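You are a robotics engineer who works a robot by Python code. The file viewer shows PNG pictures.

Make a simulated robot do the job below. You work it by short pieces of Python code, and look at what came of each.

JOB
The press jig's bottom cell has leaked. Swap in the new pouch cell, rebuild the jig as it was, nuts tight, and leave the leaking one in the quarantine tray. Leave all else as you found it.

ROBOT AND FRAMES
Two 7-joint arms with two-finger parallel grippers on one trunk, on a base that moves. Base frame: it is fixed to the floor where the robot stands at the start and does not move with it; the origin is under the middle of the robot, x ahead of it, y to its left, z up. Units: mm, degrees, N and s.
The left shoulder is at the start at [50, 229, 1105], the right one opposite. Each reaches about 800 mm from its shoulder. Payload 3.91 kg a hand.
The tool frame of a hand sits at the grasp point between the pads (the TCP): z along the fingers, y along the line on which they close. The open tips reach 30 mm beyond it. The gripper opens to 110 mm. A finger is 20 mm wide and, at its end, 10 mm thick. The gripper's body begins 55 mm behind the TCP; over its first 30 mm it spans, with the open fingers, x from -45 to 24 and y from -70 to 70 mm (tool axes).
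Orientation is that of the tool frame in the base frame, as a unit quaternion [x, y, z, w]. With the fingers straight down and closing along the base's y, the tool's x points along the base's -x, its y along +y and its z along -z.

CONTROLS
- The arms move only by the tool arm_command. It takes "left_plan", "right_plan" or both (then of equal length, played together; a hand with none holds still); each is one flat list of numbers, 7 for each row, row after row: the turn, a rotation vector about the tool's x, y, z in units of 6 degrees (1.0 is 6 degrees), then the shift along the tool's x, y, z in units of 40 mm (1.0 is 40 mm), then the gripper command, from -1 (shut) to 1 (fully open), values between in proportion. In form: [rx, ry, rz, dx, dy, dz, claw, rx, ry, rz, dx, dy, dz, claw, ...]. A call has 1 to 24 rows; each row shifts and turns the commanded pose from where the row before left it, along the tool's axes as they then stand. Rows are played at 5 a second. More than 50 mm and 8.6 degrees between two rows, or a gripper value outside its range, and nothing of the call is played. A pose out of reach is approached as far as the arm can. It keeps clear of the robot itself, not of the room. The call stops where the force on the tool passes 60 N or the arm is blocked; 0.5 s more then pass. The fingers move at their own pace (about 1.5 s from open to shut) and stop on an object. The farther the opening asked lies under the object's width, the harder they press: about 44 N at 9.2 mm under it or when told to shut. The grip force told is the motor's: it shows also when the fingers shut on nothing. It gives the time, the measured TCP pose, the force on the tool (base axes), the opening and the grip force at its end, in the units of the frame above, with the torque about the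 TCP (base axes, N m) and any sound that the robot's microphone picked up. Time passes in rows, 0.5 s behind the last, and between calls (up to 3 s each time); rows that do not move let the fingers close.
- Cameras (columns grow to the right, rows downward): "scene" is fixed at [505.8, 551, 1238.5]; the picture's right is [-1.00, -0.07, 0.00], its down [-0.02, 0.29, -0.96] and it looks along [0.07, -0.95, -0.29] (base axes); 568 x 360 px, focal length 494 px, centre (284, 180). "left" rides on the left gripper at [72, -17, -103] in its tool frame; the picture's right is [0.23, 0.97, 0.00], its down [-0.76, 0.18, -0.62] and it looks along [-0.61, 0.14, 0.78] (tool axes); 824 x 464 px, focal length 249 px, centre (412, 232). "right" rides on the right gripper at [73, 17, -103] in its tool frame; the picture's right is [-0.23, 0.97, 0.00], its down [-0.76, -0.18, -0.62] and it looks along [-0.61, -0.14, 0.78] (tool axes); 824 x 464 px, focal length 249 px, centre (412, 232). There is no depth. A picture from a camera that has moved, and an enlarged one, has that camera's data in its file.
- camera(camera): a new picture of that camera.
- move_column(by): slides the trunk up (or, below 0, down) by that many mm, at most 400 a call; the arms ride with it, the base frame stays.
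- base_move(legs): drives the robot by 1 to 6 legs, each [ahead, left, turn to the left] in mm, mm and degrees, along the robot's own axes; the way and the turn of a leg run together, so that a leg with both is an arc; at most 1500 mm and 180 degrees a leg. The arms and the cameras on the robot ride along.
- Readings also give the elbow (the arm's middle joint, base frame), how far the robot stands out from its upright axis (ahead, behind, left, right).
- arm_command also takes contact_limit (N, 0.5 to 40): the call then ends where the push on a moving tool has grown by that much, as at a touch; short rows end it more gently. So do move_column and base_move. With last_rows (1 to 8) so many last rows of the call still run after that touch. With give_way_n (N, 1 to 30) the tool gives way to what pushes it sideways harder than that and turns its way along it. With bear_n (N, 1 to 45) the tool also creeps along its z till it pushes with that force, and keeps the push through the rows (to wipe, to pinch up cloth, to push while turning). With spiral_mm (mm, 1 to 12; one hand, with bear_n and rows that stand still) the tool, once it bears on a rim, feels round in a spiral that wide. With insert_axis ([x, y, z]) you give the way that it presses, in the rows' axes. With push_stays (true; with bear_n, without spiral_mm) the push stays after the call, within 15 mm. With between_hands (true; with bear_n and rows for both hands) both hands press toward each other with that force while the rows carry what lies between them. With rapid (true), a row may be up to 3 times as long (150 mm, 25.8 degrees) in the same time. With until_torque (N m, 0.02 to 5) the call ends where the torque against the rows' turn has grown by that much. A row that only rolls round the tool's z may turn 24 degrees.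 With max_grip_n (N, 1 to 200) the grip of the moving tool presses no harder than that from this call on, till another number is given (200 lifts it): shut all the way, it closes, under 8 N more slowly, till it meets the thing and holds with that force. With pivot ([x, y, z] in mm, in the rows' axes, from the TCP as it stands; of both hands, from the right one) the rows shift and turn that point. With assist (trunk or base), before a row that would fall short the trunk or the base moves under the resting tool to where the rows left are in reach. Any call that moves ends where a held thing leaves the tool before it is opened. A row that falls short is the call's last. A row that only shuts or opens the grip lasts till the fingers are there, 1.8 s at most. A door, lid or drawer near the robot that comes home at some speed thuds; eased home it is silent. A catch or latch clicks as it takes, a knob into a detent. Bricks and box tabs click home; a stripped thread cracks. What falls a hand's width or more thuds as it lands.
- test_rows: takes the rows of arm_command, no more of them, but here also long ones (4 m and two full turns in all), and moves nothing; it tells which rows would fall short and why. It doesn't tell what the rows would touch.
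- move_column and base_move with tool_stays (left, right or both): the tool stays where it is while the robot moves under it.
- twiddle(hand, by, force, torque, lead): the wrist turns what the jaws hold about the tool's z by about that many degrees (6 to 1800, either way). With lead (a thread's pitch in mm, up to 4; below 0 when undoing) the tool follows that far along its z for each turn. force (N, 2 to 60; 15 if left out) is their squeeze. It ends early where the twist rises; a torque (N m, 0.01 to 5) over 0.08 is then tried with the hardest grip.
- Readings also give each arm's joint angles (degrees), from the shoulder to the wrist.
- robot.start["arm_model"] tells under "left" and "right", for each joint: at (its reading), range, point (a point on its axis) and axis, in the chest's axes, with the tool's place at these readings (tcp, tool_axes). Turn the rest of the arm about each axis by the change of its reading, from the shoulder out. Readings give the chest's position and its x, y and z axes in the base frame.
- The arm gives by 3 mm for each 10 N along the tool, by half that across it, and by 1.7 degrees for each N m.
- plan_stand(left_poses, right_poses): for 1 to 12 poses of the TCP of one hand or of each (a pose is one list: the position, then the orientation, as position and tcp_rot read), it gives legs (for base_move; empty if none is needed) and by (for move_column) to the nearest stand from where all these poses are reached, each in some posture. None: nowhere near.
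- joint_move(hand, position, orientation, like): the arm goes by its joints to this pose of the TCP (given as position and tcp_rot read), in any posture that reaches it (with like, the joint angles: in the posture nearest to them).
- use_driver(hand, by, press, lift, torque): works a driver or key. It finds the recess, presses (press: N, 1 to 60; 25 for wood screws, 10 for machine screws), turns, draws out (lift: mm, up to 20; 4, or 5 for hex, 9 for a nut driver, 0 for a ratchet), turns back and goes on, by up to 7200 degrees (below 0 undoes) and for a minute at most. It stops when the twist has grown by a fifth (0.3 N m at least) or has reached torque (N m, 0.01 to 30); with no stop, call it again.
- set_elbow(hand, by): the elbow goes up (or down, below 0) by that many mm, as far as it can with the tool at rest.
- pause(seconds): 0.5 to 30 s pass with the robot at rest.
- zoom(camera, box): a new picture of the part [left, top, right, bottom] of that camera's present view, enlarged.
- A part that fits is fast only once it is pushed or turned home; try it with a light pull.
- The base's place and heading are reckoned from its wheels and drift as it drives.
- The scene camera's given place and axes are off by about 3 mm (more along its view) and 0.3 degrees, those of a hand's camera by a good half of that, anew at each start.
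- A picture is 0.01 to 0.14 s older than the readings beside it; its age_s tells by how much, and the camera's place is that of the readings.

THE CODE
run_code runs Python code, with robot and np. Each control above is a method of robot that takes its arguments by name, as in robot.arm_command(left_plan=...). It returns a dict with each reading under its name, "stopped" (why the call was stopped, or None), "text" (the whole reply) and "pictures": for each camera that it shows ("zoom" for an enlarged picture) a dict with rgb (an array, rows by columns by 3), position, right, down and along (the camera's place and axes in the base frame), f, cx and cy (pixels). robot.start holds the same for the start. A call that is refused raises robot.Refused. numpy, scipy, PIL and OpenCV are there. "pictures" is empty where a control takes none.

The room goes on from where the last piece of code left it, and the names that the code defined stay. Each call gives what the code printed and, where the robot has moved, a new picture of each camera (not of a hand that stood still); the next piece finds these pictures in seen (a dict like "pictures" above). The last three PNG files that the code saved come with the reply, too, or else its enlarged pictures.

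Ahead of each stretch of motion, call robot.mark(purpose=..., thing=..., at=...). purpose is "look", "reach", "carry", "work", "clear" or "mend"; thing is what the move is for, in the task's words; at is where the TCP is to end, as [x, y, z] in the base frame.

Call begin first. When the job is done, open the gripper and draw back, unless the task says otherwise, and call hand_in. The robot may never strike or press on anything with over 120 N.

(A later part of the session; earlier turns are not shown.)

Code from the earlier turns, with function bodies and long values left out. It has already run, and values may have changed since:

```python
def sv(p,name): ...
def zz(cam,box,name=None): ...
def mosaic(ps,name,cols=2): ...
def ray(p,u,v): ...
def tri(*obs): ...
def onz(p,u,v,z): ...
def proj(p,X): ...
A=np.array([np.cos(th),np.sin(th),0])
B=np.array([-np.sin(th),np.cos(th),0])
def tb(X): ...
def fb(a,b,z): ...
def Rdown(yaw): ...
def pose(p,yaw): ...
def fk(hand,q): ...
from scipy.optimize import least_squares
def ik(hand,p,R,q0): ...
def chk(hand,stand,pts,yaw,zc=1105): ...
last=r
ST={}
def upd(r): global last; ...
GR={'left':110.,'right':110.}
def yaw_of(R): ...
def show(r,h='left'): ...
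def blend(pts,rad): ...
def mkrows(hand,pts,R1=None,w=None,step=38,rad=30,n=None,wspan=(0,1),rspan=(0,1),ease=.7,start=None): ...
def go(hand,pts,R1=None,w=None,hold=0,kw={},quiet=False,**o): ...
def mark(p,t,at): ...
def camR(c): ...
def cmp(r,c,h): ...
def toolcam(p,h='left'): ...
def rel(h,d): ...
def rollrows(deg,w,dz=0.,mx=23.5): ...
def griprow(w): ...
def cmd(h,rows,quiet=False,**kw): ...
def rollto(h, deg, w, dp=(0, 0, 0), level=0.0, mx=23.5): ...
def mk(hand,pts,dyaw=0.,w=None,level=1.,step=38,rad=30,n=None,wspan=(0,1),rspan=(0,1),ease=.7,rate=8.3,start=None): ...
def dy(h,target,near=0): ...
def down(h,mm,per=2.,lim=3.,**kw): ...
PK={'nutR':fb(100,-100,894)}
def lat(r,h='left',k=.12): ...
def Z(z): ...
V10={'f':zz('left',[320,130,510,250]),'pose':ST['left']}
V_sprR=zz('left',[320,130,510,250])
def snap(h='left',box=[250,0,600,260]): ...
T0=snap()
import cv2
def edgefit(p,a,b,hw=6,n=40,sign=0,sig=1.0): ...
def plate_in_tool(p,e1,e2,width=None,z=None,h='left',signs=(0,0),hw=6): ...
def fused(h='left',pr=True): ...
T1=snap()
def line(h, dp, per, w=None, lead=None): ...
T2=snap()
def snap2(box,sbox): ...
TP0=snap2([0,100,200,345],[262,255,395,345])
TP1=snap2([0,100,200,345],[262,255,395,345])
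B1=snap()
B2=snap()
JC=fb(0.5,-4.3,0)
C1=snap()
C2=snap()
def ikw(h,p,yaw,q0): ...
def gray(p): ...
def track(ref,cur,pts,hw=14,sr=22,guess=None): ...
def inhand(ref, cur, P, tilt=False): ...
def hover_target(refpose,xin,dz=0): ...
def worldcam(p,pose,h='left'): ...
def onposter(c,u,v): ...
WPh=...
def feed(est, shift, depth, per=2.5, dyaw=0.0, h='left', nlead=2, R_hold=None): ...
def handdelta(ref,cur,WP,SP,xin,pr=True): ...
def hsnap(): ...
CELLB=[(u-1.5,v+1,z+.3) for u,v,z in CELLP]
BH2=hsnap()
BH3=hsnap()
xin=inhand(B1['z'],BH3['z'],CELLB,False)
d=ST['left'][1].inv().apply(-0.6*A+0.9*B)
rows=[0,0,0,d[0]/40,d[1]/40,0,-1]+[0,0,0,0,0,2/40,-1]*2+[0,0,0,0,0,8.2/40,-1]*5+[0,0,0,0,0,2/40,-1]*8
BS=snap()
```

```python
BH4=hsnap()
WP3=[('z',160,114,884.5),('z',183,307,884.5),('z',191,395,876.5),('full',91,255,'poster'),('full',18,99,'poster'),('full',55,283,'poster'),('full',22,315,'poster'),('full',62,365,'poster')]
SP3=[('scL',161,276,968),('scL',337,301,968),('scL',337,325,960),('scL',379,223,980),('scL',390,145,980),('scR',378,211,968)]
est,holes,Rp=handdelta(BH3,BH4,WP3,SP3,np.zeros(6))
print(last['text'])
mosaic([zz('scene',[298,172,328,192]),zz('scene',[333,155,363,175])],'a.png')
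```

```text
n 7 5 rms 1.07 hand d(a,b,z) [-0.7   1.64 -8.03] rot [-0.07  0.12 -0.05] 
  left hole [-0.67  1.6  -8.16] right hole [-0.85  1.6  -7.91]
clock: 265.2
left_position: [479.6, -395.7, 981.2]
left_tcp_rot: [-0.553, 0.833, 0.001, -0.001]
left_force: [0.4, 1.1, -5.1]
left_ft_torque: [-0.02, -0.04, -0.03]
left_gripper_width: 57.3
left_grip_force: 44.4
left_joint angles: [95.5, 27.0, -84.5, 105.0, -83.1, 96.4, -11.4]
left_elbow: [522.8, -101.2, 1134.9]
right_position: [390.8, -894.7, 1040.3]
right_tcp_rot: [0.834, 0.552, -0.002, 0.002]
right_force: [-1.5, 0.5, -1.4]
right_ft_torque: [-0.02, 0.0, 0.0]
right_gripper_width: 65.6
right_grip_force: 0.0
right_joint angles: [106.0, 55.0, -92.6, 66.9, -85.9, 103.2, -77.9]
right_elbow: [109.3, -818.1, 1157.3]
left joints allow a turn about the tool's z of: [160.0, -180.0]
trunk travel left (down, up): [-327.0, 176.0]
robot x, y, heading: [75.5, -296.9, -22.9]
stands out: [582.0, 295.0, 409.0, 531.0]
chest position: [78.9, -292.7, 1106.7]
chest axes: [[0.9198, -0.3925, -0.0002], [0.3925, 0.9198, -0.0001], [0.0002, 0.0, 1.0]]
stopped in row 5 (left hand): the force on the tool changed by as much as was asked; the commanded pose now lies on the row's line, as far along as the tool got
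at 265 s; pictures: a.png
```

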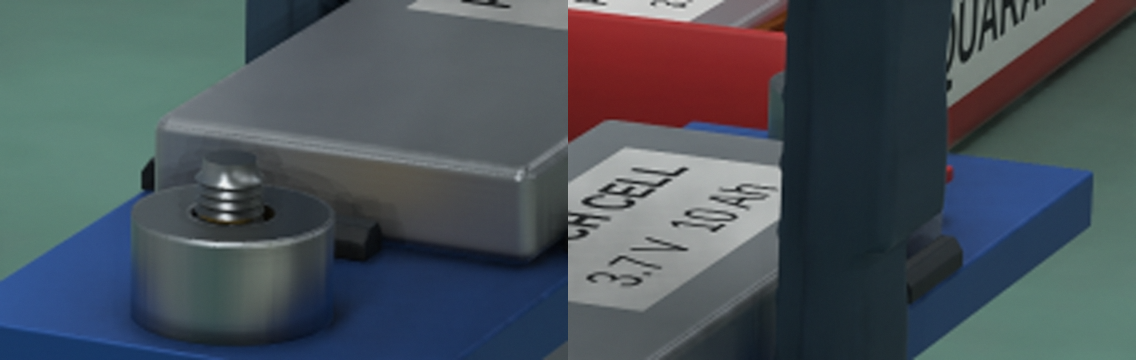

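```python
d=ST['left'][1].inv().apply(-0.5*B)
rows=[0,0,0,d[0]/40,d[1]/40,1/40,-1]+[0,0,0,0,0,3/40,-1]+[0,0,0,0,0,8.2/40,-1]*4+[0,0,0,0,0,2/40,-1]*9
r=cmd('left',rows,contact_limit=10);fused()
BS=snap()
mosaic([BS['scL'],B1['scL']],'b.png');mosaic([BS['z'],B1['z']],'a.png');inhand(B1['z'],BS['z'],CELLB,True);
```

```text
t=268.9 left abz=[  0.7  -5.6 938.4] yaw=67.16 tilt(a,b)=(-0.10,0.06) F(a,b,z)=(-0.6,-0.7,-1.4) T=(0.03,-0.02,-0.02) w=57.3 g=44.1 q=[91.2, 27.3, -87.5, 106.1, -88.1, 92.7, -11.1] chest z=1106.7 stop=stopped in row 13 (left hand): the force on the tool changed by as much as was asked; the commanded pose now lies on the row's line, as far along as the tool got
    ["left joints allow a turn about the tool's z of: [160.0, -180.0]", "stopped in row 13 (left hand): the force on the tool changed by as much as was asked; the commanded pose now lies on the row's line, as far along as the tool got"]
   read [  0.7  -5.6 938.4] cam [  0.4  -6.7 939.2] fk [  2.1  -4.3 937.9] mean [  1.1  -5.6 938.5] | rot [-0.1   0.06 67.16] [-0.05  0.02 66.98] [-0.05  0.07 66.92]
  thing in tool: d= [-0.97 -0.07  0.48] rot [-0.04  0.05  0.26] n 16 rms 0.13
at 269 s; pictures: scene, left, b.png, a.png
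```

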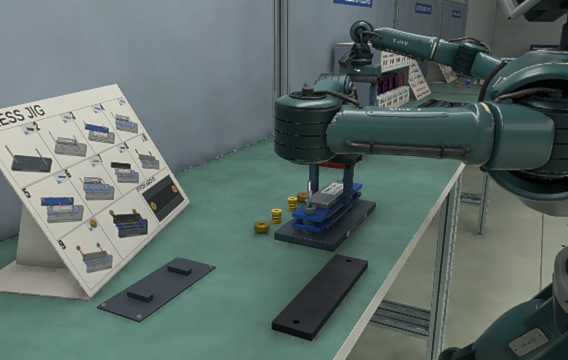

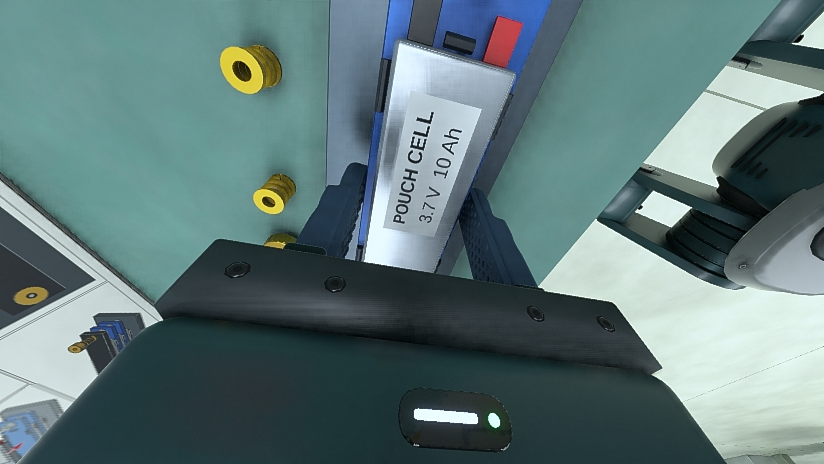

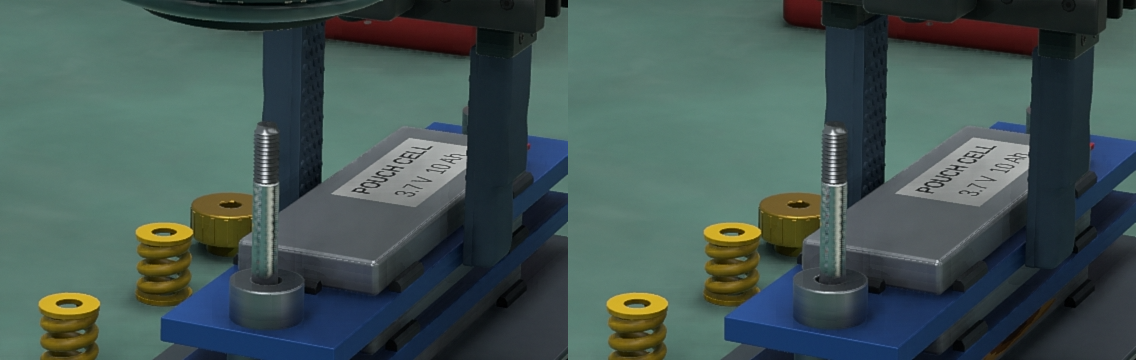

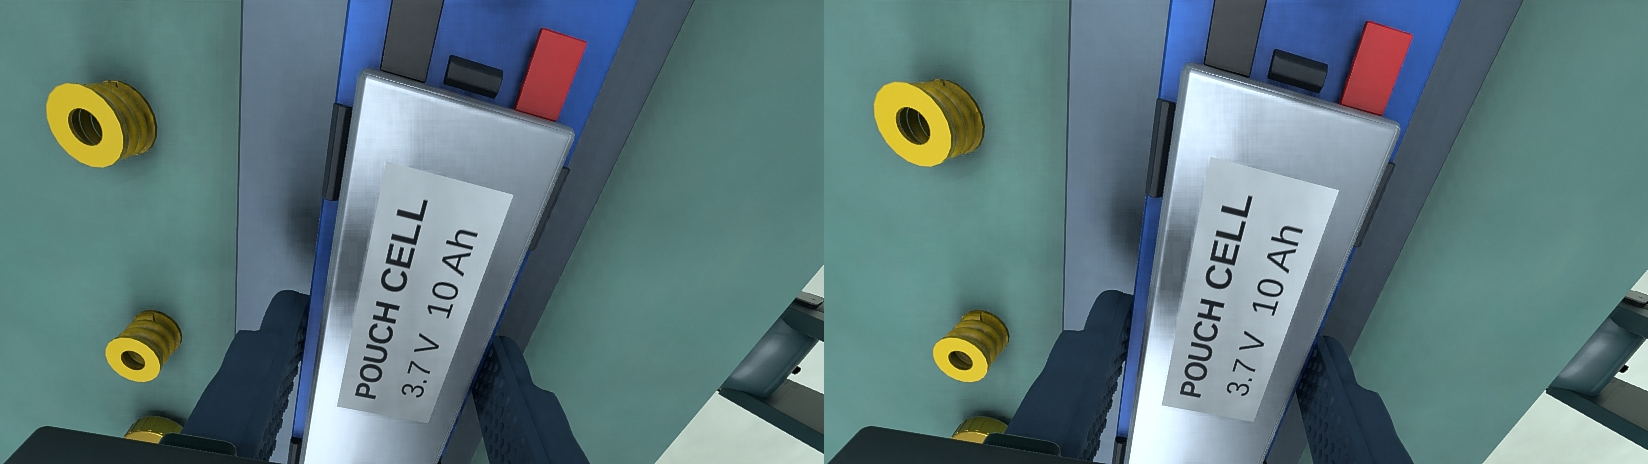

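```python
p=ST['left'][0]
mark('clear','upper blue plate with its cell',p+Z(40))
r=cmd('left',griprow(74),quiet=True)
tg=PK['top'][0]
mark('reach','top plate',tg)
r=cmd('left',mk('left',[np.r_[p[:2],990],fb(-3,150,990),np.r_[tg[:2],965],tg+Z(0.3)],dy('left',66.75),74,rad=[35,45,45],step=36));fused()
TQ=snap2([0,100,200,345],[262,255,395,345])
mosaic([TQ['z'],TP1['z']],'a.png');mosaic([TQ['sc'],TP1['sc']],'b.png');mosaic([TQ['full'],TP1['full']],'c.png')
```

```text
t=273.1 left abz=[-100.3  264.8  890.1] yaw=66.33 tilt(a,b)=(-0.06,-0.09) F(a,b,z)=(-0.1,-0.3,0.4) T=(-0.01,-0.03,-0.02) w=74.2 g=0.1 q=[79.7, 86.0, -85.5, 132.8, -94.4, 86.2, -43.6] chest z=1106.9 stop=None
    ["left joints allow a turn about the tool's z of: [120.0, -210.0]"]
   read [-100.3  264.8  890.1] cam [-100.   263.   890.2] fk [-97.9 264.6 889.9] mean [-99.4 264.1 890. ] | rot [-0.06 -0.09 66.33] [ 0.03 -0.18 66.28] [-0.01 -0.07 66.39]
at 273 s; pictures: scene, left, a.png, b.png, c.png
```

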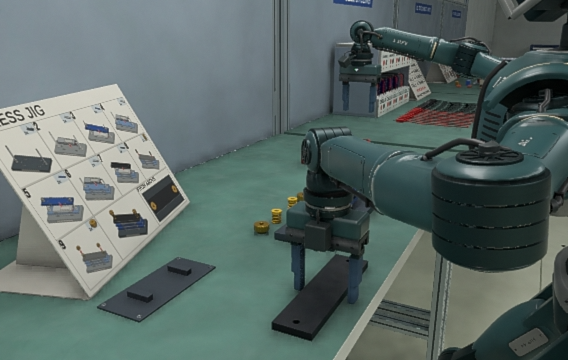

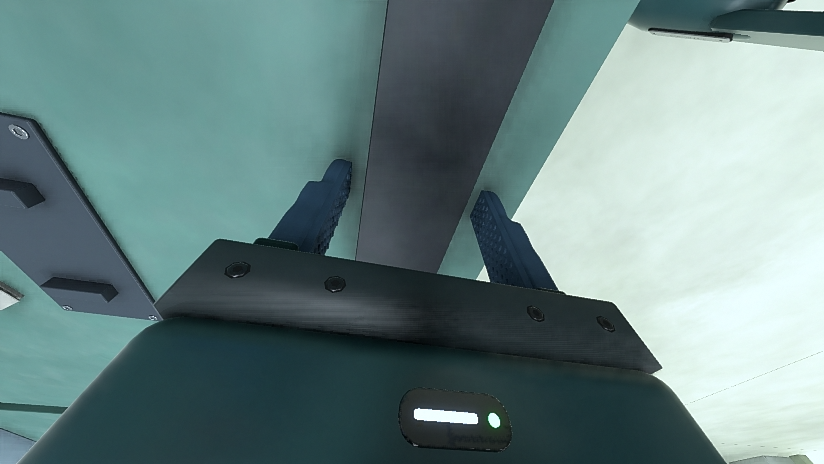

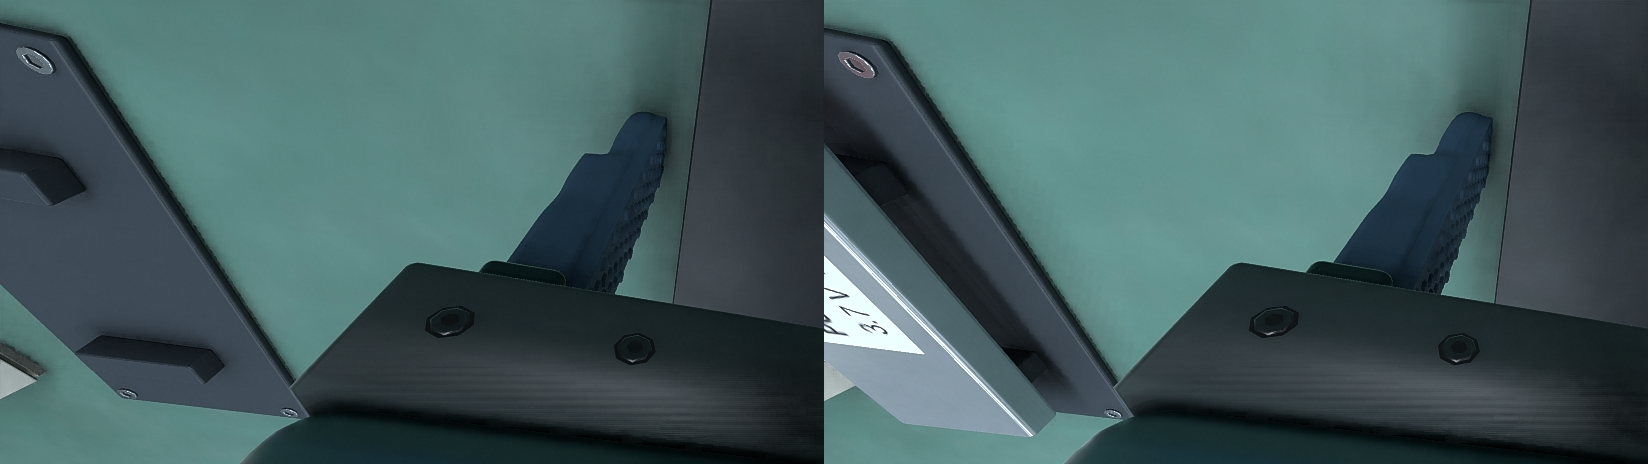

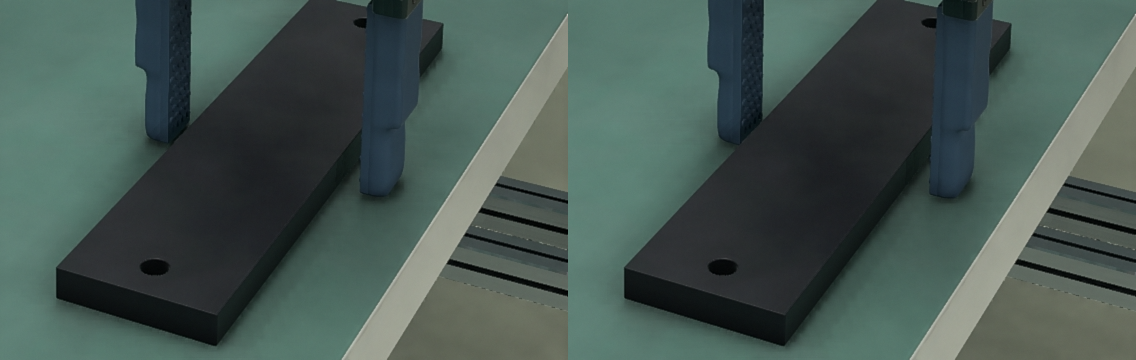

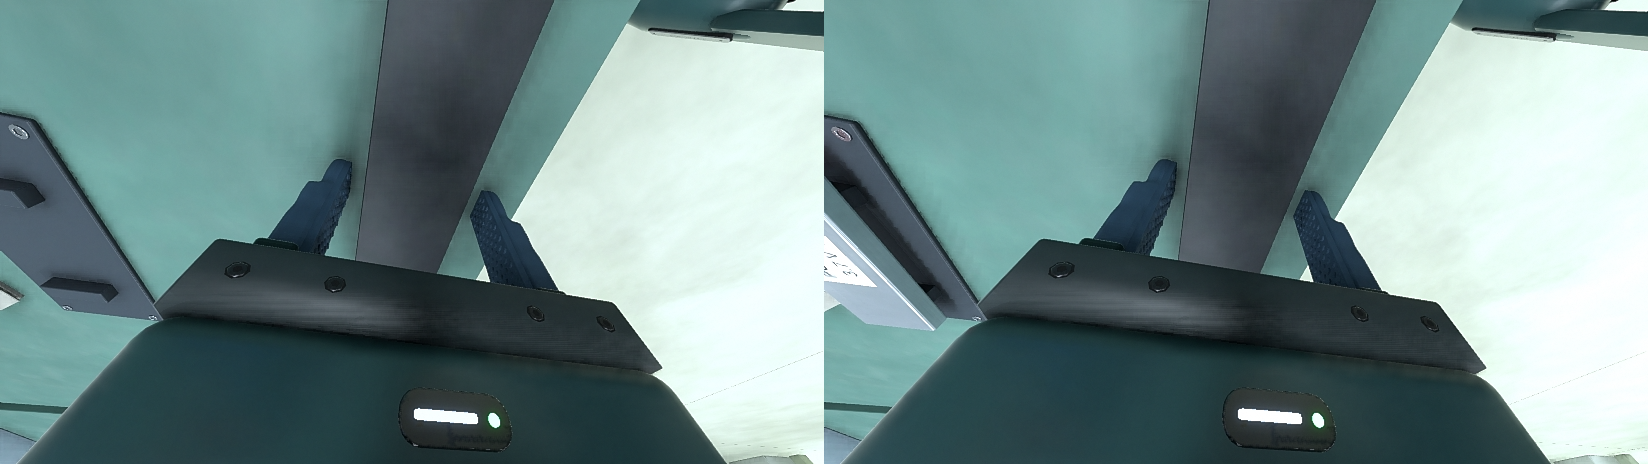

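```python
r=cmd('left',[0,0,-0.3/6,0,0,0,66/55-1]+griprow(0));fused()
TG=snap2([0,100,200,345],[262,255,395,345])
WPt=[('z',35,64,863),('z',289,413,863),('z',68,39,863),('z',306,417,863)]
SPt=[('sc',340,190,861),('sc',380,175,865),('sc',168,75,883),('sc',172,140,861),('sc',385,125,883)]
e_,o_,_=handdelta(TP0,TG,WPt,SPt,np.zeros(6))
print('plate moved in scene:',track(TP0['sc'],TG['sc'],[(57,268),(217,316),(154,267),(442,23)],hw=9,sr=8))
dd=TP0['pose'][1].inv().apply(e_[0]-TP0['pose'][0]);xin=np.r_[-dd[0],0,-dd[2],0,0,0];print(xin)
z1,o1=plate_in_tool(TG['c'],((345,10),(315,250)),((638,10),(512,300)),z=20);z0,o0=plate_in_tool(T2['z'],((345,10),(315,250)),((638,10),(512,300)),z=20)
xin[5]=(o1[:,1]-o0[:,1]).mean()
if r['left_gripper_width']>55 and r['left_grip_force']>35:
    tg=hover_target((fb(0.6,-4.7,1016),T2['pose'][1]),xin)
    p=ST['left'][0]
    mark('carry','top plate',JC+Z(958))
    r=cmd('left',mk('left',[np.r_[p[:2],1034],tg+Z(12),tg],dy('left',66.8),rad=[50,11],step=34));fused()
    TH_=hsnap()
    mosaic([TH_['z'],T2['z']],'a.png');mosaic([TH_['scL'],TH_['scR'],T2['scL'],T2['scR']],'b.png')
    WPtop=[('z',185,104,884.5),('z',201,283,884.5),('z',206,368,876.5),('full',14,139,'poster'),('full',116,238,'poster'),('full',58,91,'poster'),('full',98,269,'poster'),('full',58,256,'poster'),('full',43,296,'poster'),('full',108,351,'poster'),('full',43,371,'poster')]
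    SPtop=[('scL',159,175,999.3),('scL',337,199,999.3),('scL',337,235,987.3),('scL',159,210,987.3),('scL',267,173,999.3),('scL',436,23,999.3),('scR',228,112,999.3),('scR',379,128,999.3)]
    est,holes,Rp=handdelta(T2,TH_,WPtop,SPtop,xin)
    print('T2 hand against C2');handdelta(C2,T2,WPh[:-1],[],np.zeros(6))
```

```text
t=274.1 left abz=[-100.3  264.7  890.1] yaw=66.84 tilt(a,b)=(0.03,-0.16) F(a,b,z)=(0.2,0.6,3.3) T=(-0.03,0.06,0.02) w=57.7 g=44.2 q=[79.7, 86.0, -85.5, 132.8, -94.4, 86.3, -43.1] chest z=1106.8 stop=None
    ["left joints allow a turn about the tool's z of: [120.0, -210.0]"]
   read [-100.3  264.7  890.1] cam [-99.6 262.5 890.4] fk [-98.1 264.8 889.9] mean [-99.3 264.  890.1] | rot [ 0.03 -0.16 66.84] [ 0.02 -0.03 66.69] [-0.07  0.01 66.88]
  n 4 5 rms 0.63 hand d(a,b,z) [-0.07  1.14  0.48] rot [-0.12  0.11 -0.11] 
  left hole [0.07 1.08 0.26] right hole [-0.32  1.08  0.69]
plate moved in scene: [[ 56.71 268.04   0.99]
 [216.72 316.06   0.99]
 [153.87 267.01   1.  ]
 [441.95  23.18   1.  ]]
[1.14 0.   0.48 0.   0.   0.  ]
z 20.0  y at x=0: -28.09 31.63 mid 1.77 width 59.72  slopes -0.09 -0.25  fit 0.13 0.09
z 20.0  y at x=0: -28.05 31.59 mid 1.77 width 59.64  slopes -0.25 -0.30  fit 0.09 0.08
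t=277.9 left abz=[   1.5   -2.8 1016.1] yaw=66.90 tilt(a,b)=(-0.10,-0.35) F(a,b,z)=(-0.4,0.5,-4.5) T=(0.04,-0.00,0.01) w=57.7 g=43.7 q=[99.0, 26.7, -81.9, 103.2, -79.3, 99.6, -12.0] chest z=1104.5 stop=None
    ["left joints allow a turn about the tool's z of: [160.0, -190.0]"]
   read [   1.5   -2.8 1016.1] cam [   1.4   -3.7 1017.3] fk [  -0.5   -3.3 1016.9] mean [   0.8   -3.3 1016.8] | rot [-0.1  -0.35 66.9 ] [ 0.04 -0.25 66.78] [ 0.08 -0.25 66.91]
  n 11 8 rms 0.73 hand d(a,b,z) [ 0.27  1.23 -0.29] rot [-0.24 -0.09  0.17] 
  left hole [ 0.2  -0.04 -1.18] right hole [ 0.42 -0.04 -0.35]
T2 hand against C2
  n 11 0 rms 0.78 hand d(a,b,z) [ 0.76 -0.48 -0.53] rot [ 0.09  0.29 -0.07] 
  left hole [ 0.73 -0.43 -0.38] right hole [ 0.5  -0.43 -0.67]
at 278 s; pictures: scene, left, a.png, b.png
```

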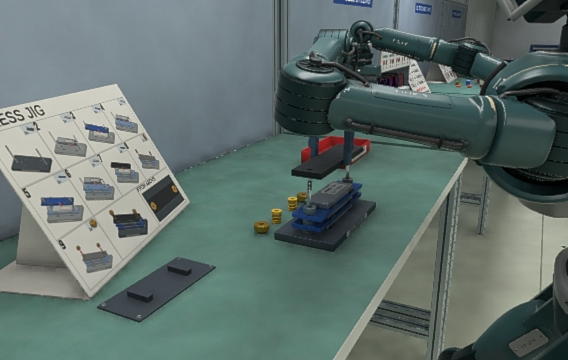

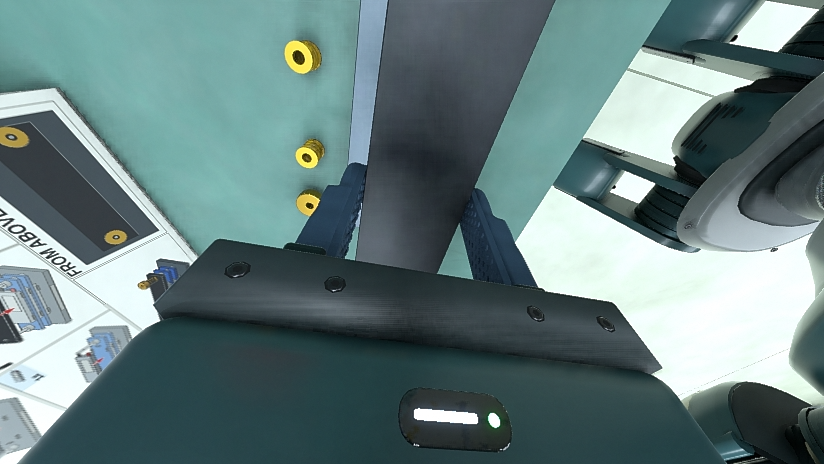

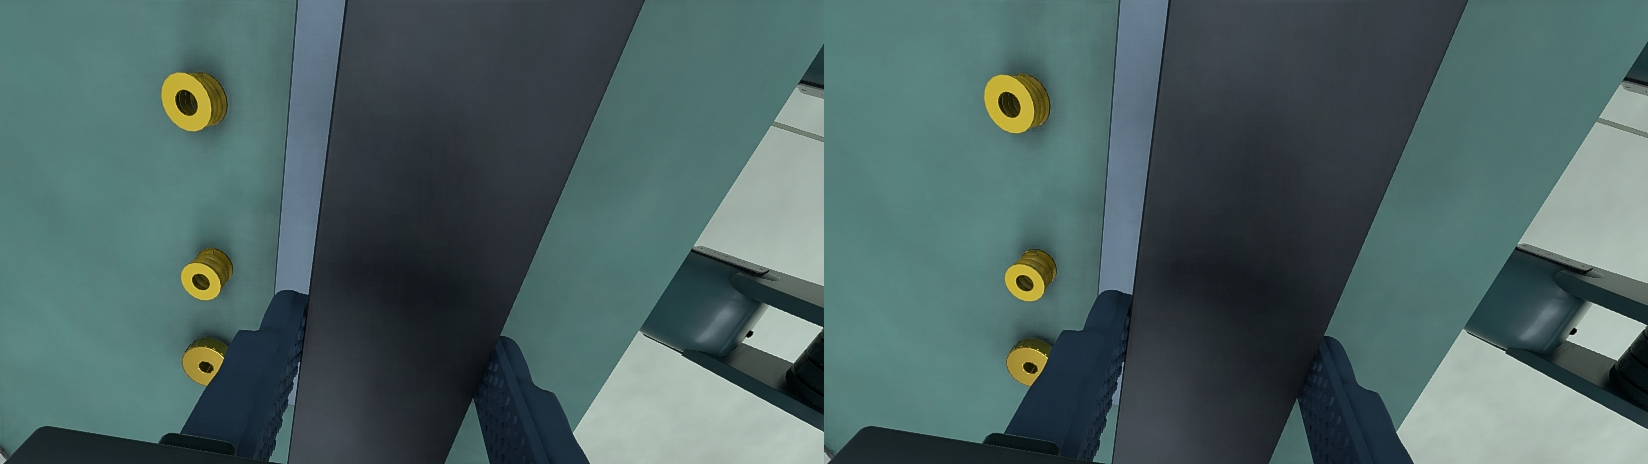

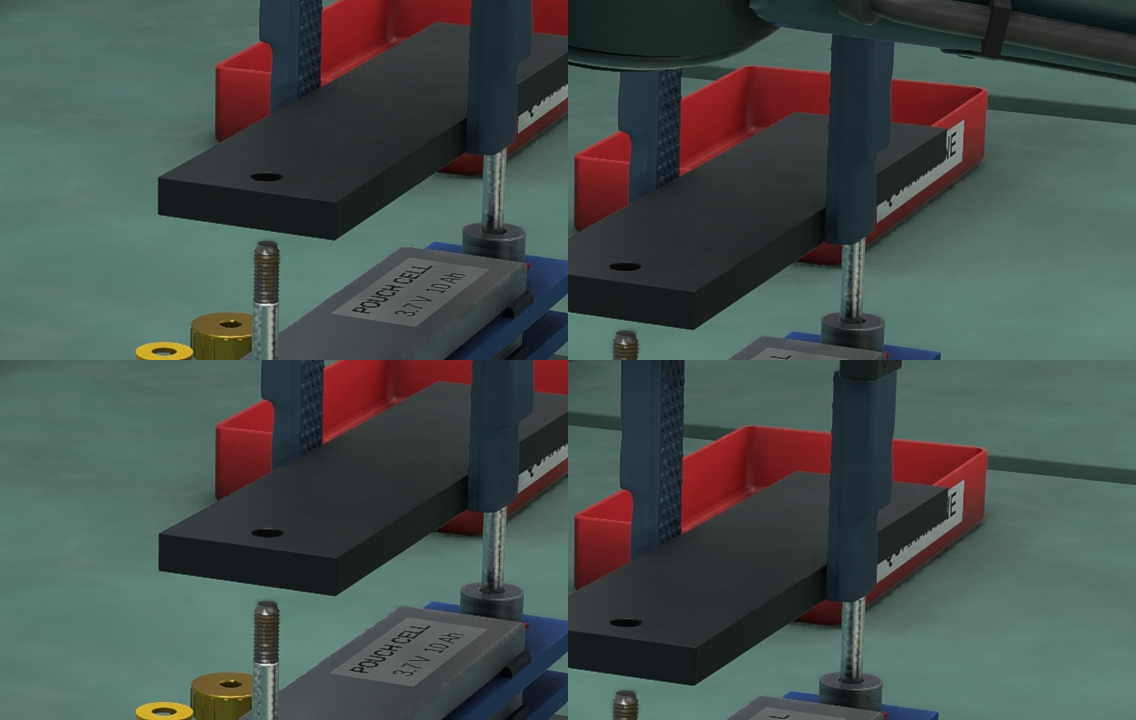

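```python
m=holes.mean(0);shift=(-0.1-m[0])*A+(0.2-m[1])*B;dyw=np.degrees((holes[0,0]-holes[1,0])/200)
rows=feed(est,shift,33,per=3,dyaw=dyw)+[0,0,0,0,0,7/40,-1]*3+[0,0,0,0,0,2/40,-1]*7
r=cmd('left',rows,contact_limit=7);fused()
TS=snap()
mosaic([TS['scL'],T1['scL']],'b.png');mosaic([TS['z'],T1['z']],'a.png')
```

```text
t=281.8 left abz=[  0.3  -3.4 963.7] yaw=66.84 tilt(a,b)=(0.10,-0.06) F(a,b,z)=(-0.9,-0.9,-3.9) T=(0.01,-0.02,-0.02) w=57.7 g=43.7 q=[93.8, 27.5, -85.5, 105.9, -85.1, 95.0, -11.3] chest z=1104.5 stop=stopped in row 16 (left hand): the force on the tool changed by as much as was asked; the commanded pose now lies on the row's line, as far along as the tool got
    ["left joints allow a turn about the tool's z of: [160.0, -180.0]", "stopped in row 16 (left hand): the force on the tool changed by as much as was asked; the commanded pose now lies on the row's line, as far along as the tool got"]
   read [  0.3  -3.4 963.7] cam [  1.   -4.2 963. ] fk [ -1.8  -3.5 963.1] mean [ -0.2  -3.7 963.2] | rot [ 0.1  -0.06 66.84] [ 0.19 -0.12 66.84] [ 0.07 -0.06 66.85]
at 282 s; pictures: scene, left, b.png, a.png
```

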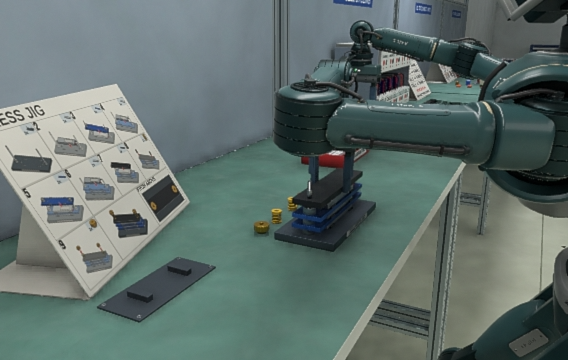

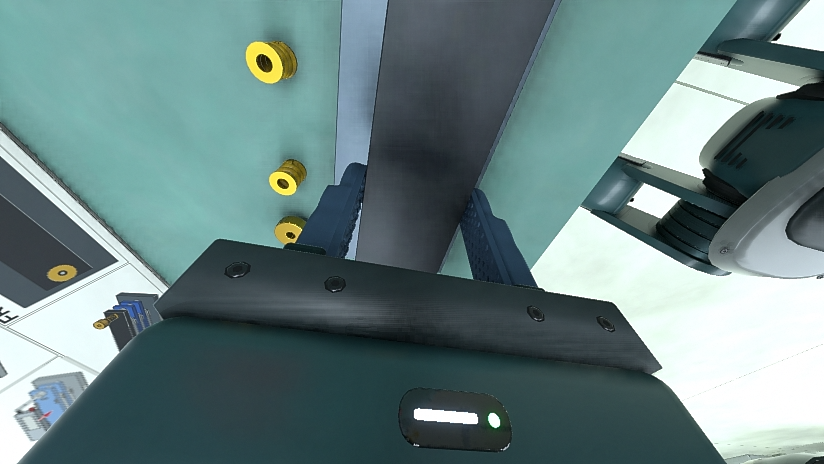

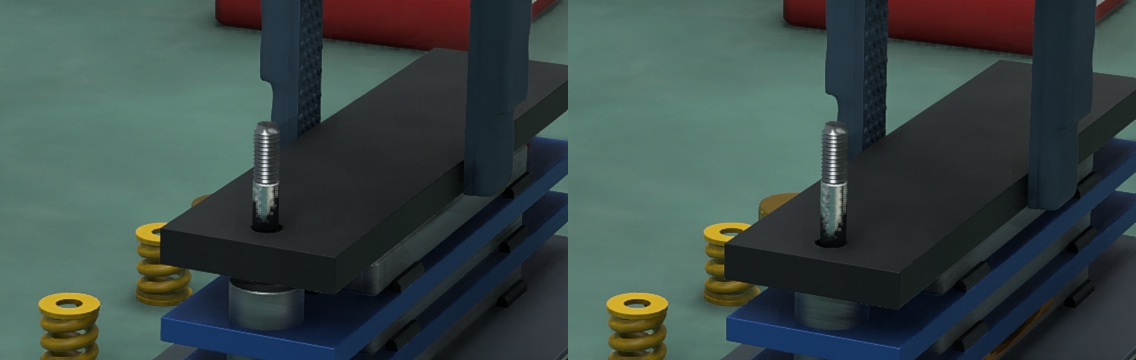

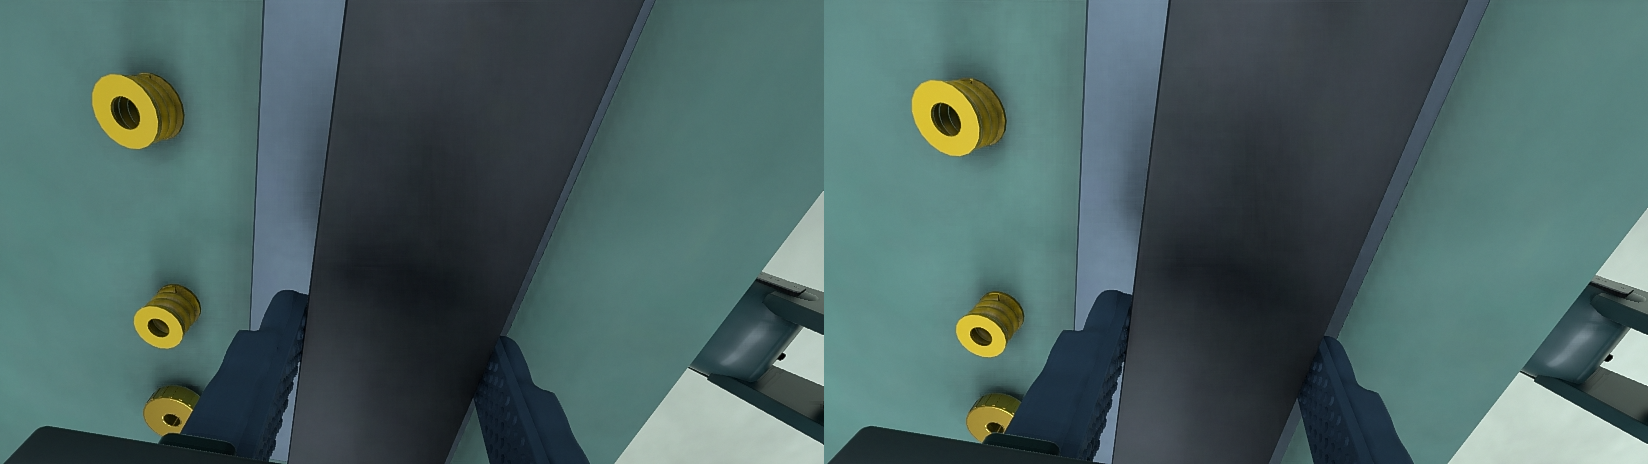

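```python
d=ST['left'][1].inv().apply(0.55*A)
rows=[0,0,0,d[0]/40,d[1]/40,1/40,-1]+[0,0,0,0,0,1.8/40,-1]*6
r=cmd('left',rows,contact_limit=8);fused()
TS=snap()
mosaic([TS['scL'],T0['scL'],zz('scene',[300,160,395,220])],'b.png')
```

```text
t=283.8 left abz=[  0.8  -3.  958.1] yaw=66.84 tilt(a,b)=(0.03,-0.16) F(a,b,z)=(0.3,-0.6,-1.9) T=(-0.05,0.05,0.03) w=57.7 g=43.3 q=[93.2, 27.6, -85.8, 105.9, -85.7, 94.6, -11.4] chest z=1104.4 stop=stopped in row 7 (left hand): the force on the tool changed by as much as was asked; the commanded pose now lies on the row's line, as far along as the tool got
    ["left joints allow a turn about the tool's z of: [160.0, -180.0]", "stopped in row 7 (left hand): the force on the tool changed by as much as was asked; the commanded pose now lies on the row's line, as far along as the tool got"]
   read [  0.8  -3.  958.1] cam [  1.1  -3.9 958.5] fk [ -1.2  -3.1 957.6] mean [  0.2  -3.3 958.1] | rot [ 0.03 -0.16 66.84] [ 0.07 -0.14 66.88] [ 0.   -0.07 66.92]
at 284 s; pictures: scene, left, b.png
```

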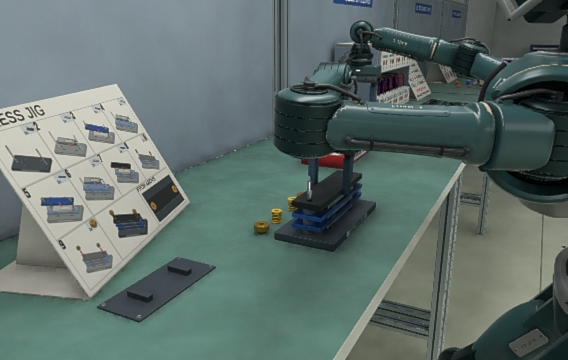

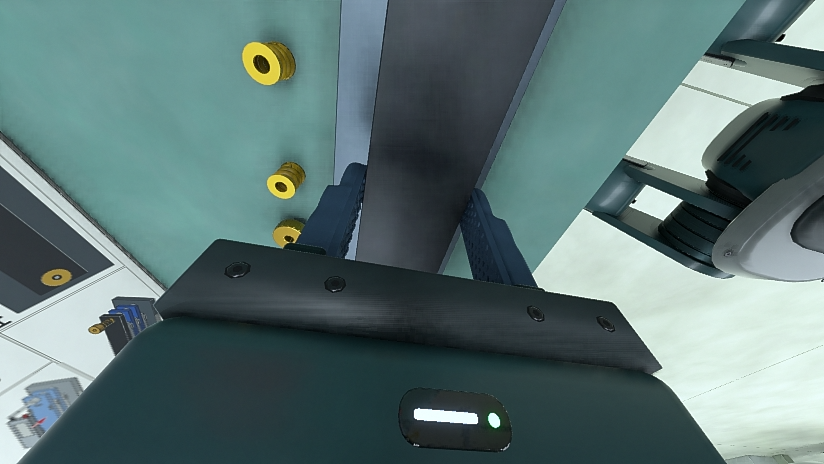

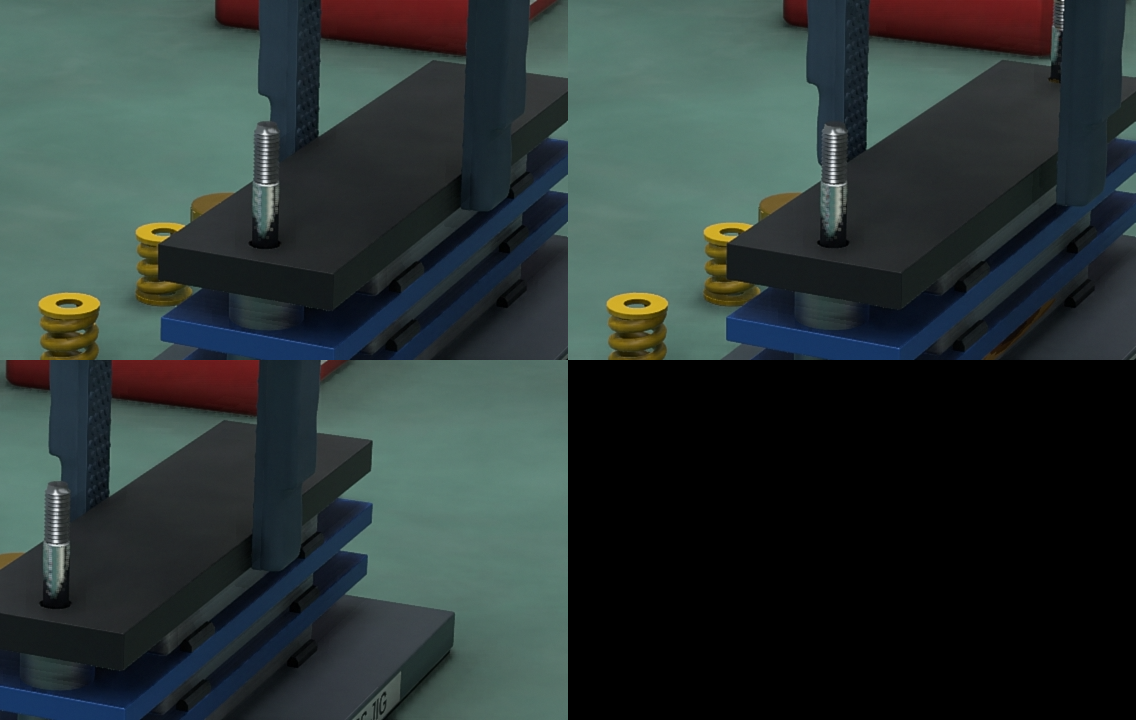

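```python
p=ST['left'][0]
mark('clear','top plate',p+Z(40))
r=cmd('left',griprow(72),quiet=True)
tg=fb(101.2,-41.4,897.5)
mark('reach','right spring',tg)
r=cmd('left',mk('left',[np.r_[p[:2],1000],np.r_[tg[:2],1000],tg],dy('left',156.8,90),34,rad=[24,45],step=30,wspan=(.3,.7),rspan=(.12,.85)));fused()
SQ=zz('left',[320,130,510,250]);mosaic([SQ,V_sprR],'a.png')
```

```text
t=288.3 left abz=[101.6 -41.  896. ] yaw=156.57 tilt(a,b)=(-0.25,0.07) F(a,b,z)=(1.2,-0.4,0.4) T=(0.02,0.01,0.00) w=33.5 g=0.0 q=[89.2, 13.8, -92.0, 75.9, -90.1, 87.8, 61.8] chest z=1104.5 stop=None
    ["left joints allow a turn about the tool's z of: [230.0, -110.0]"]
   read [101.6 -41.  896. ] cam [102.9 -42.6 897.4] fk [ 99.4 -41.5 897.3] mean [101.3 -41.7 896.9] | rot [ -0.25   0.07 156.57] [ -0.23   0.06 156.56] [ -0.16   0.05 156.58]
at 288 s; pictures: scene, left, a.png
```

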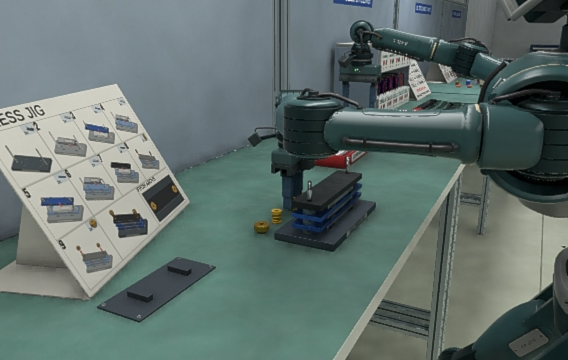

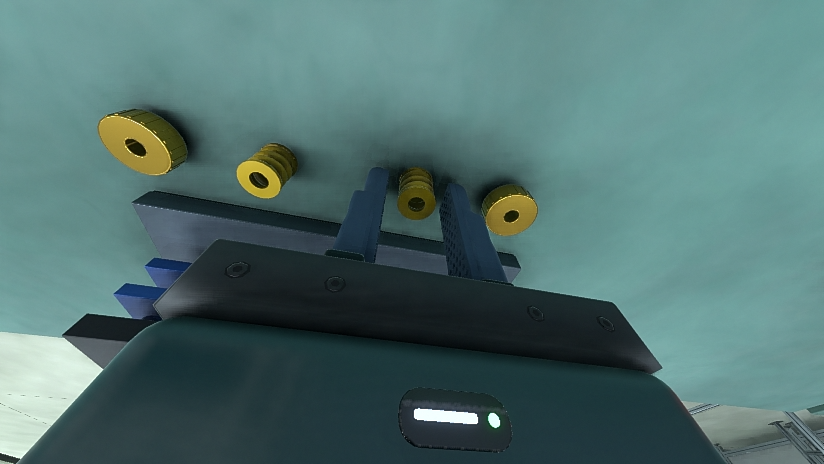

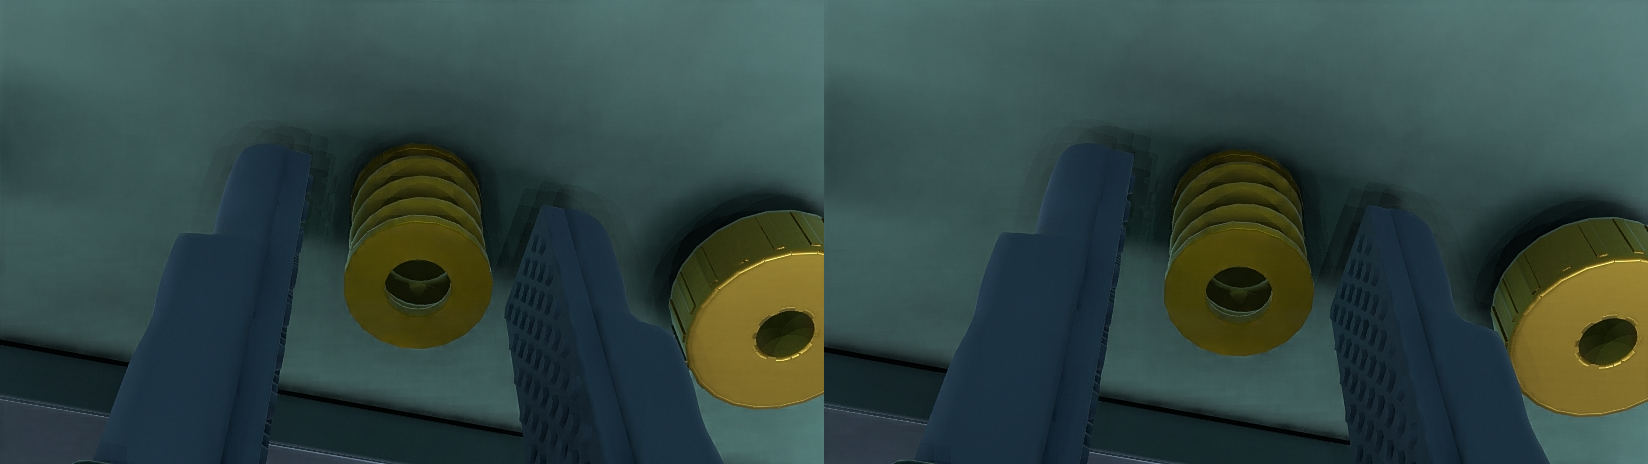

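```python
r=cmd('left',[0,0,0,1.2/40,0.3/40,0,28/55-1]+griprow(15.5));fused()
SG=zz('left',[320,130,510,250])
RODR=fb(-0.2,-104.0,0);RODL=fb(1.5,96.0,0)
if 19<r['left_gripper_width']<21.5:
    p=ST['left'][0]
    mark('carry','right spring',RODR+Z(977))
    r=cmd('left',mk('left',[np.r_[p[:2],1040],RODR+Z(1036),RODR+Z(1022)],0,rad=[65,13],step=30));fused()
SH={'f':zz('left',[360,130,470,230]),'sc':zz('scene',[325,140,372,170]),'pose':ST['left']}
mosaic([SG,SH['f']],'a.png');sv(SH['sc'],'b.png')
```

```text
t=289.0 left abz=[102.9 -42.  897.5] yaw=156.46 tilt(a,b)=(-0.25,0.07) F(a,b,z)=(-0.7,0.1,0.2) T=(0.03,-0.02,-0.01) w=19.8 g=20.4 q=[89.2, 13.6, -92.0, 75.4, -90.1, 87.8, 61.5] chest z=1104.5 stop=None
    ["left joints allow a turn about the tool's z of: [230.0, -110.0]"]
   read [102.9 -42.  897.5] cam [104.1 -41.4 898.7] fk [101.  -41.7 897.3] mean [102.7 -41.7 897.8] | rot [ -0.25   0.07 156.46] [ -0.05   0.   156.43] [ -0.14   0.06 156.58]
t=291.8 left abz=[  -1.4 -104.9 1022.4] yaw=156.57 tilt(a,b)=(-0.04,0.23) F(a,b,z)=(0.2,-1.3,0.6) T=(0.00,0.02,0.00) w=20.1 g=19.9 q=[101.3, 8.4, -83.8, 89.4, -78.9, 98.0, 82.1] chest z=1104.5 stop=None
    ["left joints allow a turn about the tool's z of: [250.0, -90.0]"]
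   read [  -1.4 -104.9 1022.4] cam [   0.5 -106.2 1022.1] fk [  -1.8 -105.1 1022. ] mean [  -0.9 -105.4 1022.2] | rot [ -0.04   0.23 156.57] [  0.09   0.16 156.51] [  0.08   0.18 156.63]
at 292 s; pictures: scene, left, a.png, b.png
```

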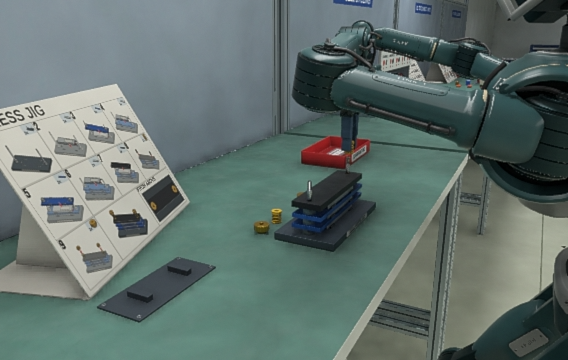

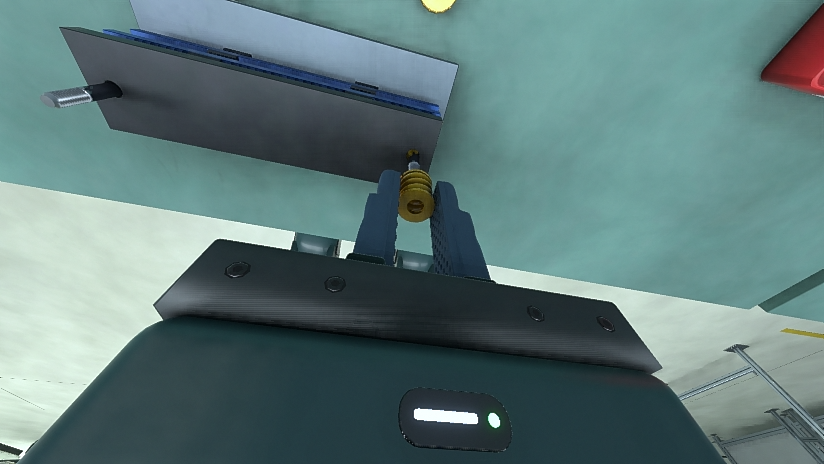

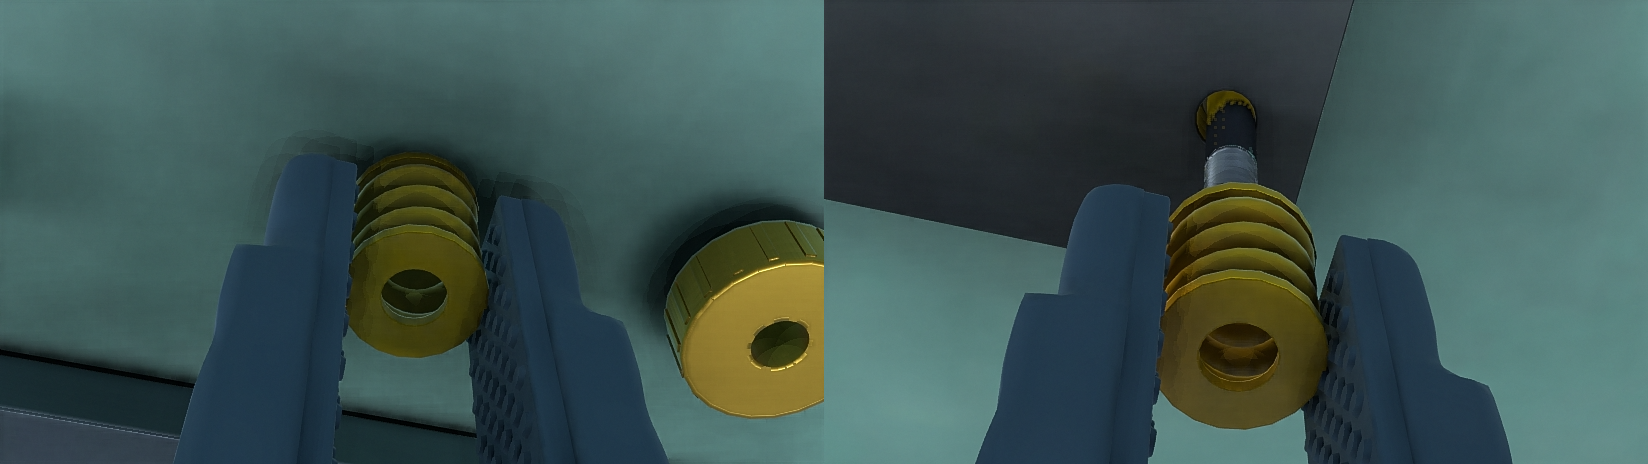

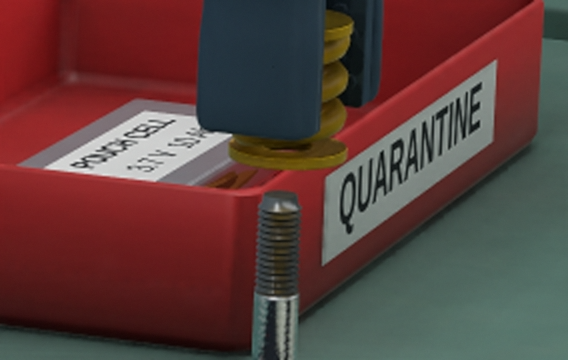

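```python
rows=feed(ST['left'],0.8*A+0.7*B,39,per=3.3)+[0,0,0,0,0,2/40,GR['left']/55-1]*6
r=cmd('left',rows,contact_limit=5);fused()
mosaic([zz('left',[320,130,510,250]),V10['f']],'a.png');sv(zz('scene',[300,125,395,185]),'b.png')
```

```text
t=294.3 left abz=[   0.7 -105.4  998.2] yaw=156.57 tilt(a,b)=(-0.02,0.11) F(a,b,z)=(0.0,-0.1,0.2) T=(0.01,0.01,-0.01) w=20.1 g=19.9 q=[99.8, 8.8, -86.5, 90.7, -80.3, 94.9, 82.3] chest z=1104.6 stop=stopped in row 10 (left hand): the force on the tool changed by as much as was asked; the commanded pose now lies on the row's line, as far along as the tool got
    ["left joints allow a turn about the tool's z of: [250.0, -90.0]", "stopped in row 10 (left hand): the force on the tool changed by as much as was asked; the commanded pose now lies on the row's line, as far along as the tool got"]
   read [   0.7 -105.4  998.2] cam [   2.1 -104.6  998.2] fk [  -1.3 -105.4  997.1] mean [   0.5 -105.2  997.9] | rot [ -0.02   0.11 156.57] [  0.01   0.16 156.56] [  0.08   0.09 156.59]
at 294 s; pictures: scene, left, a.png, b.png
```

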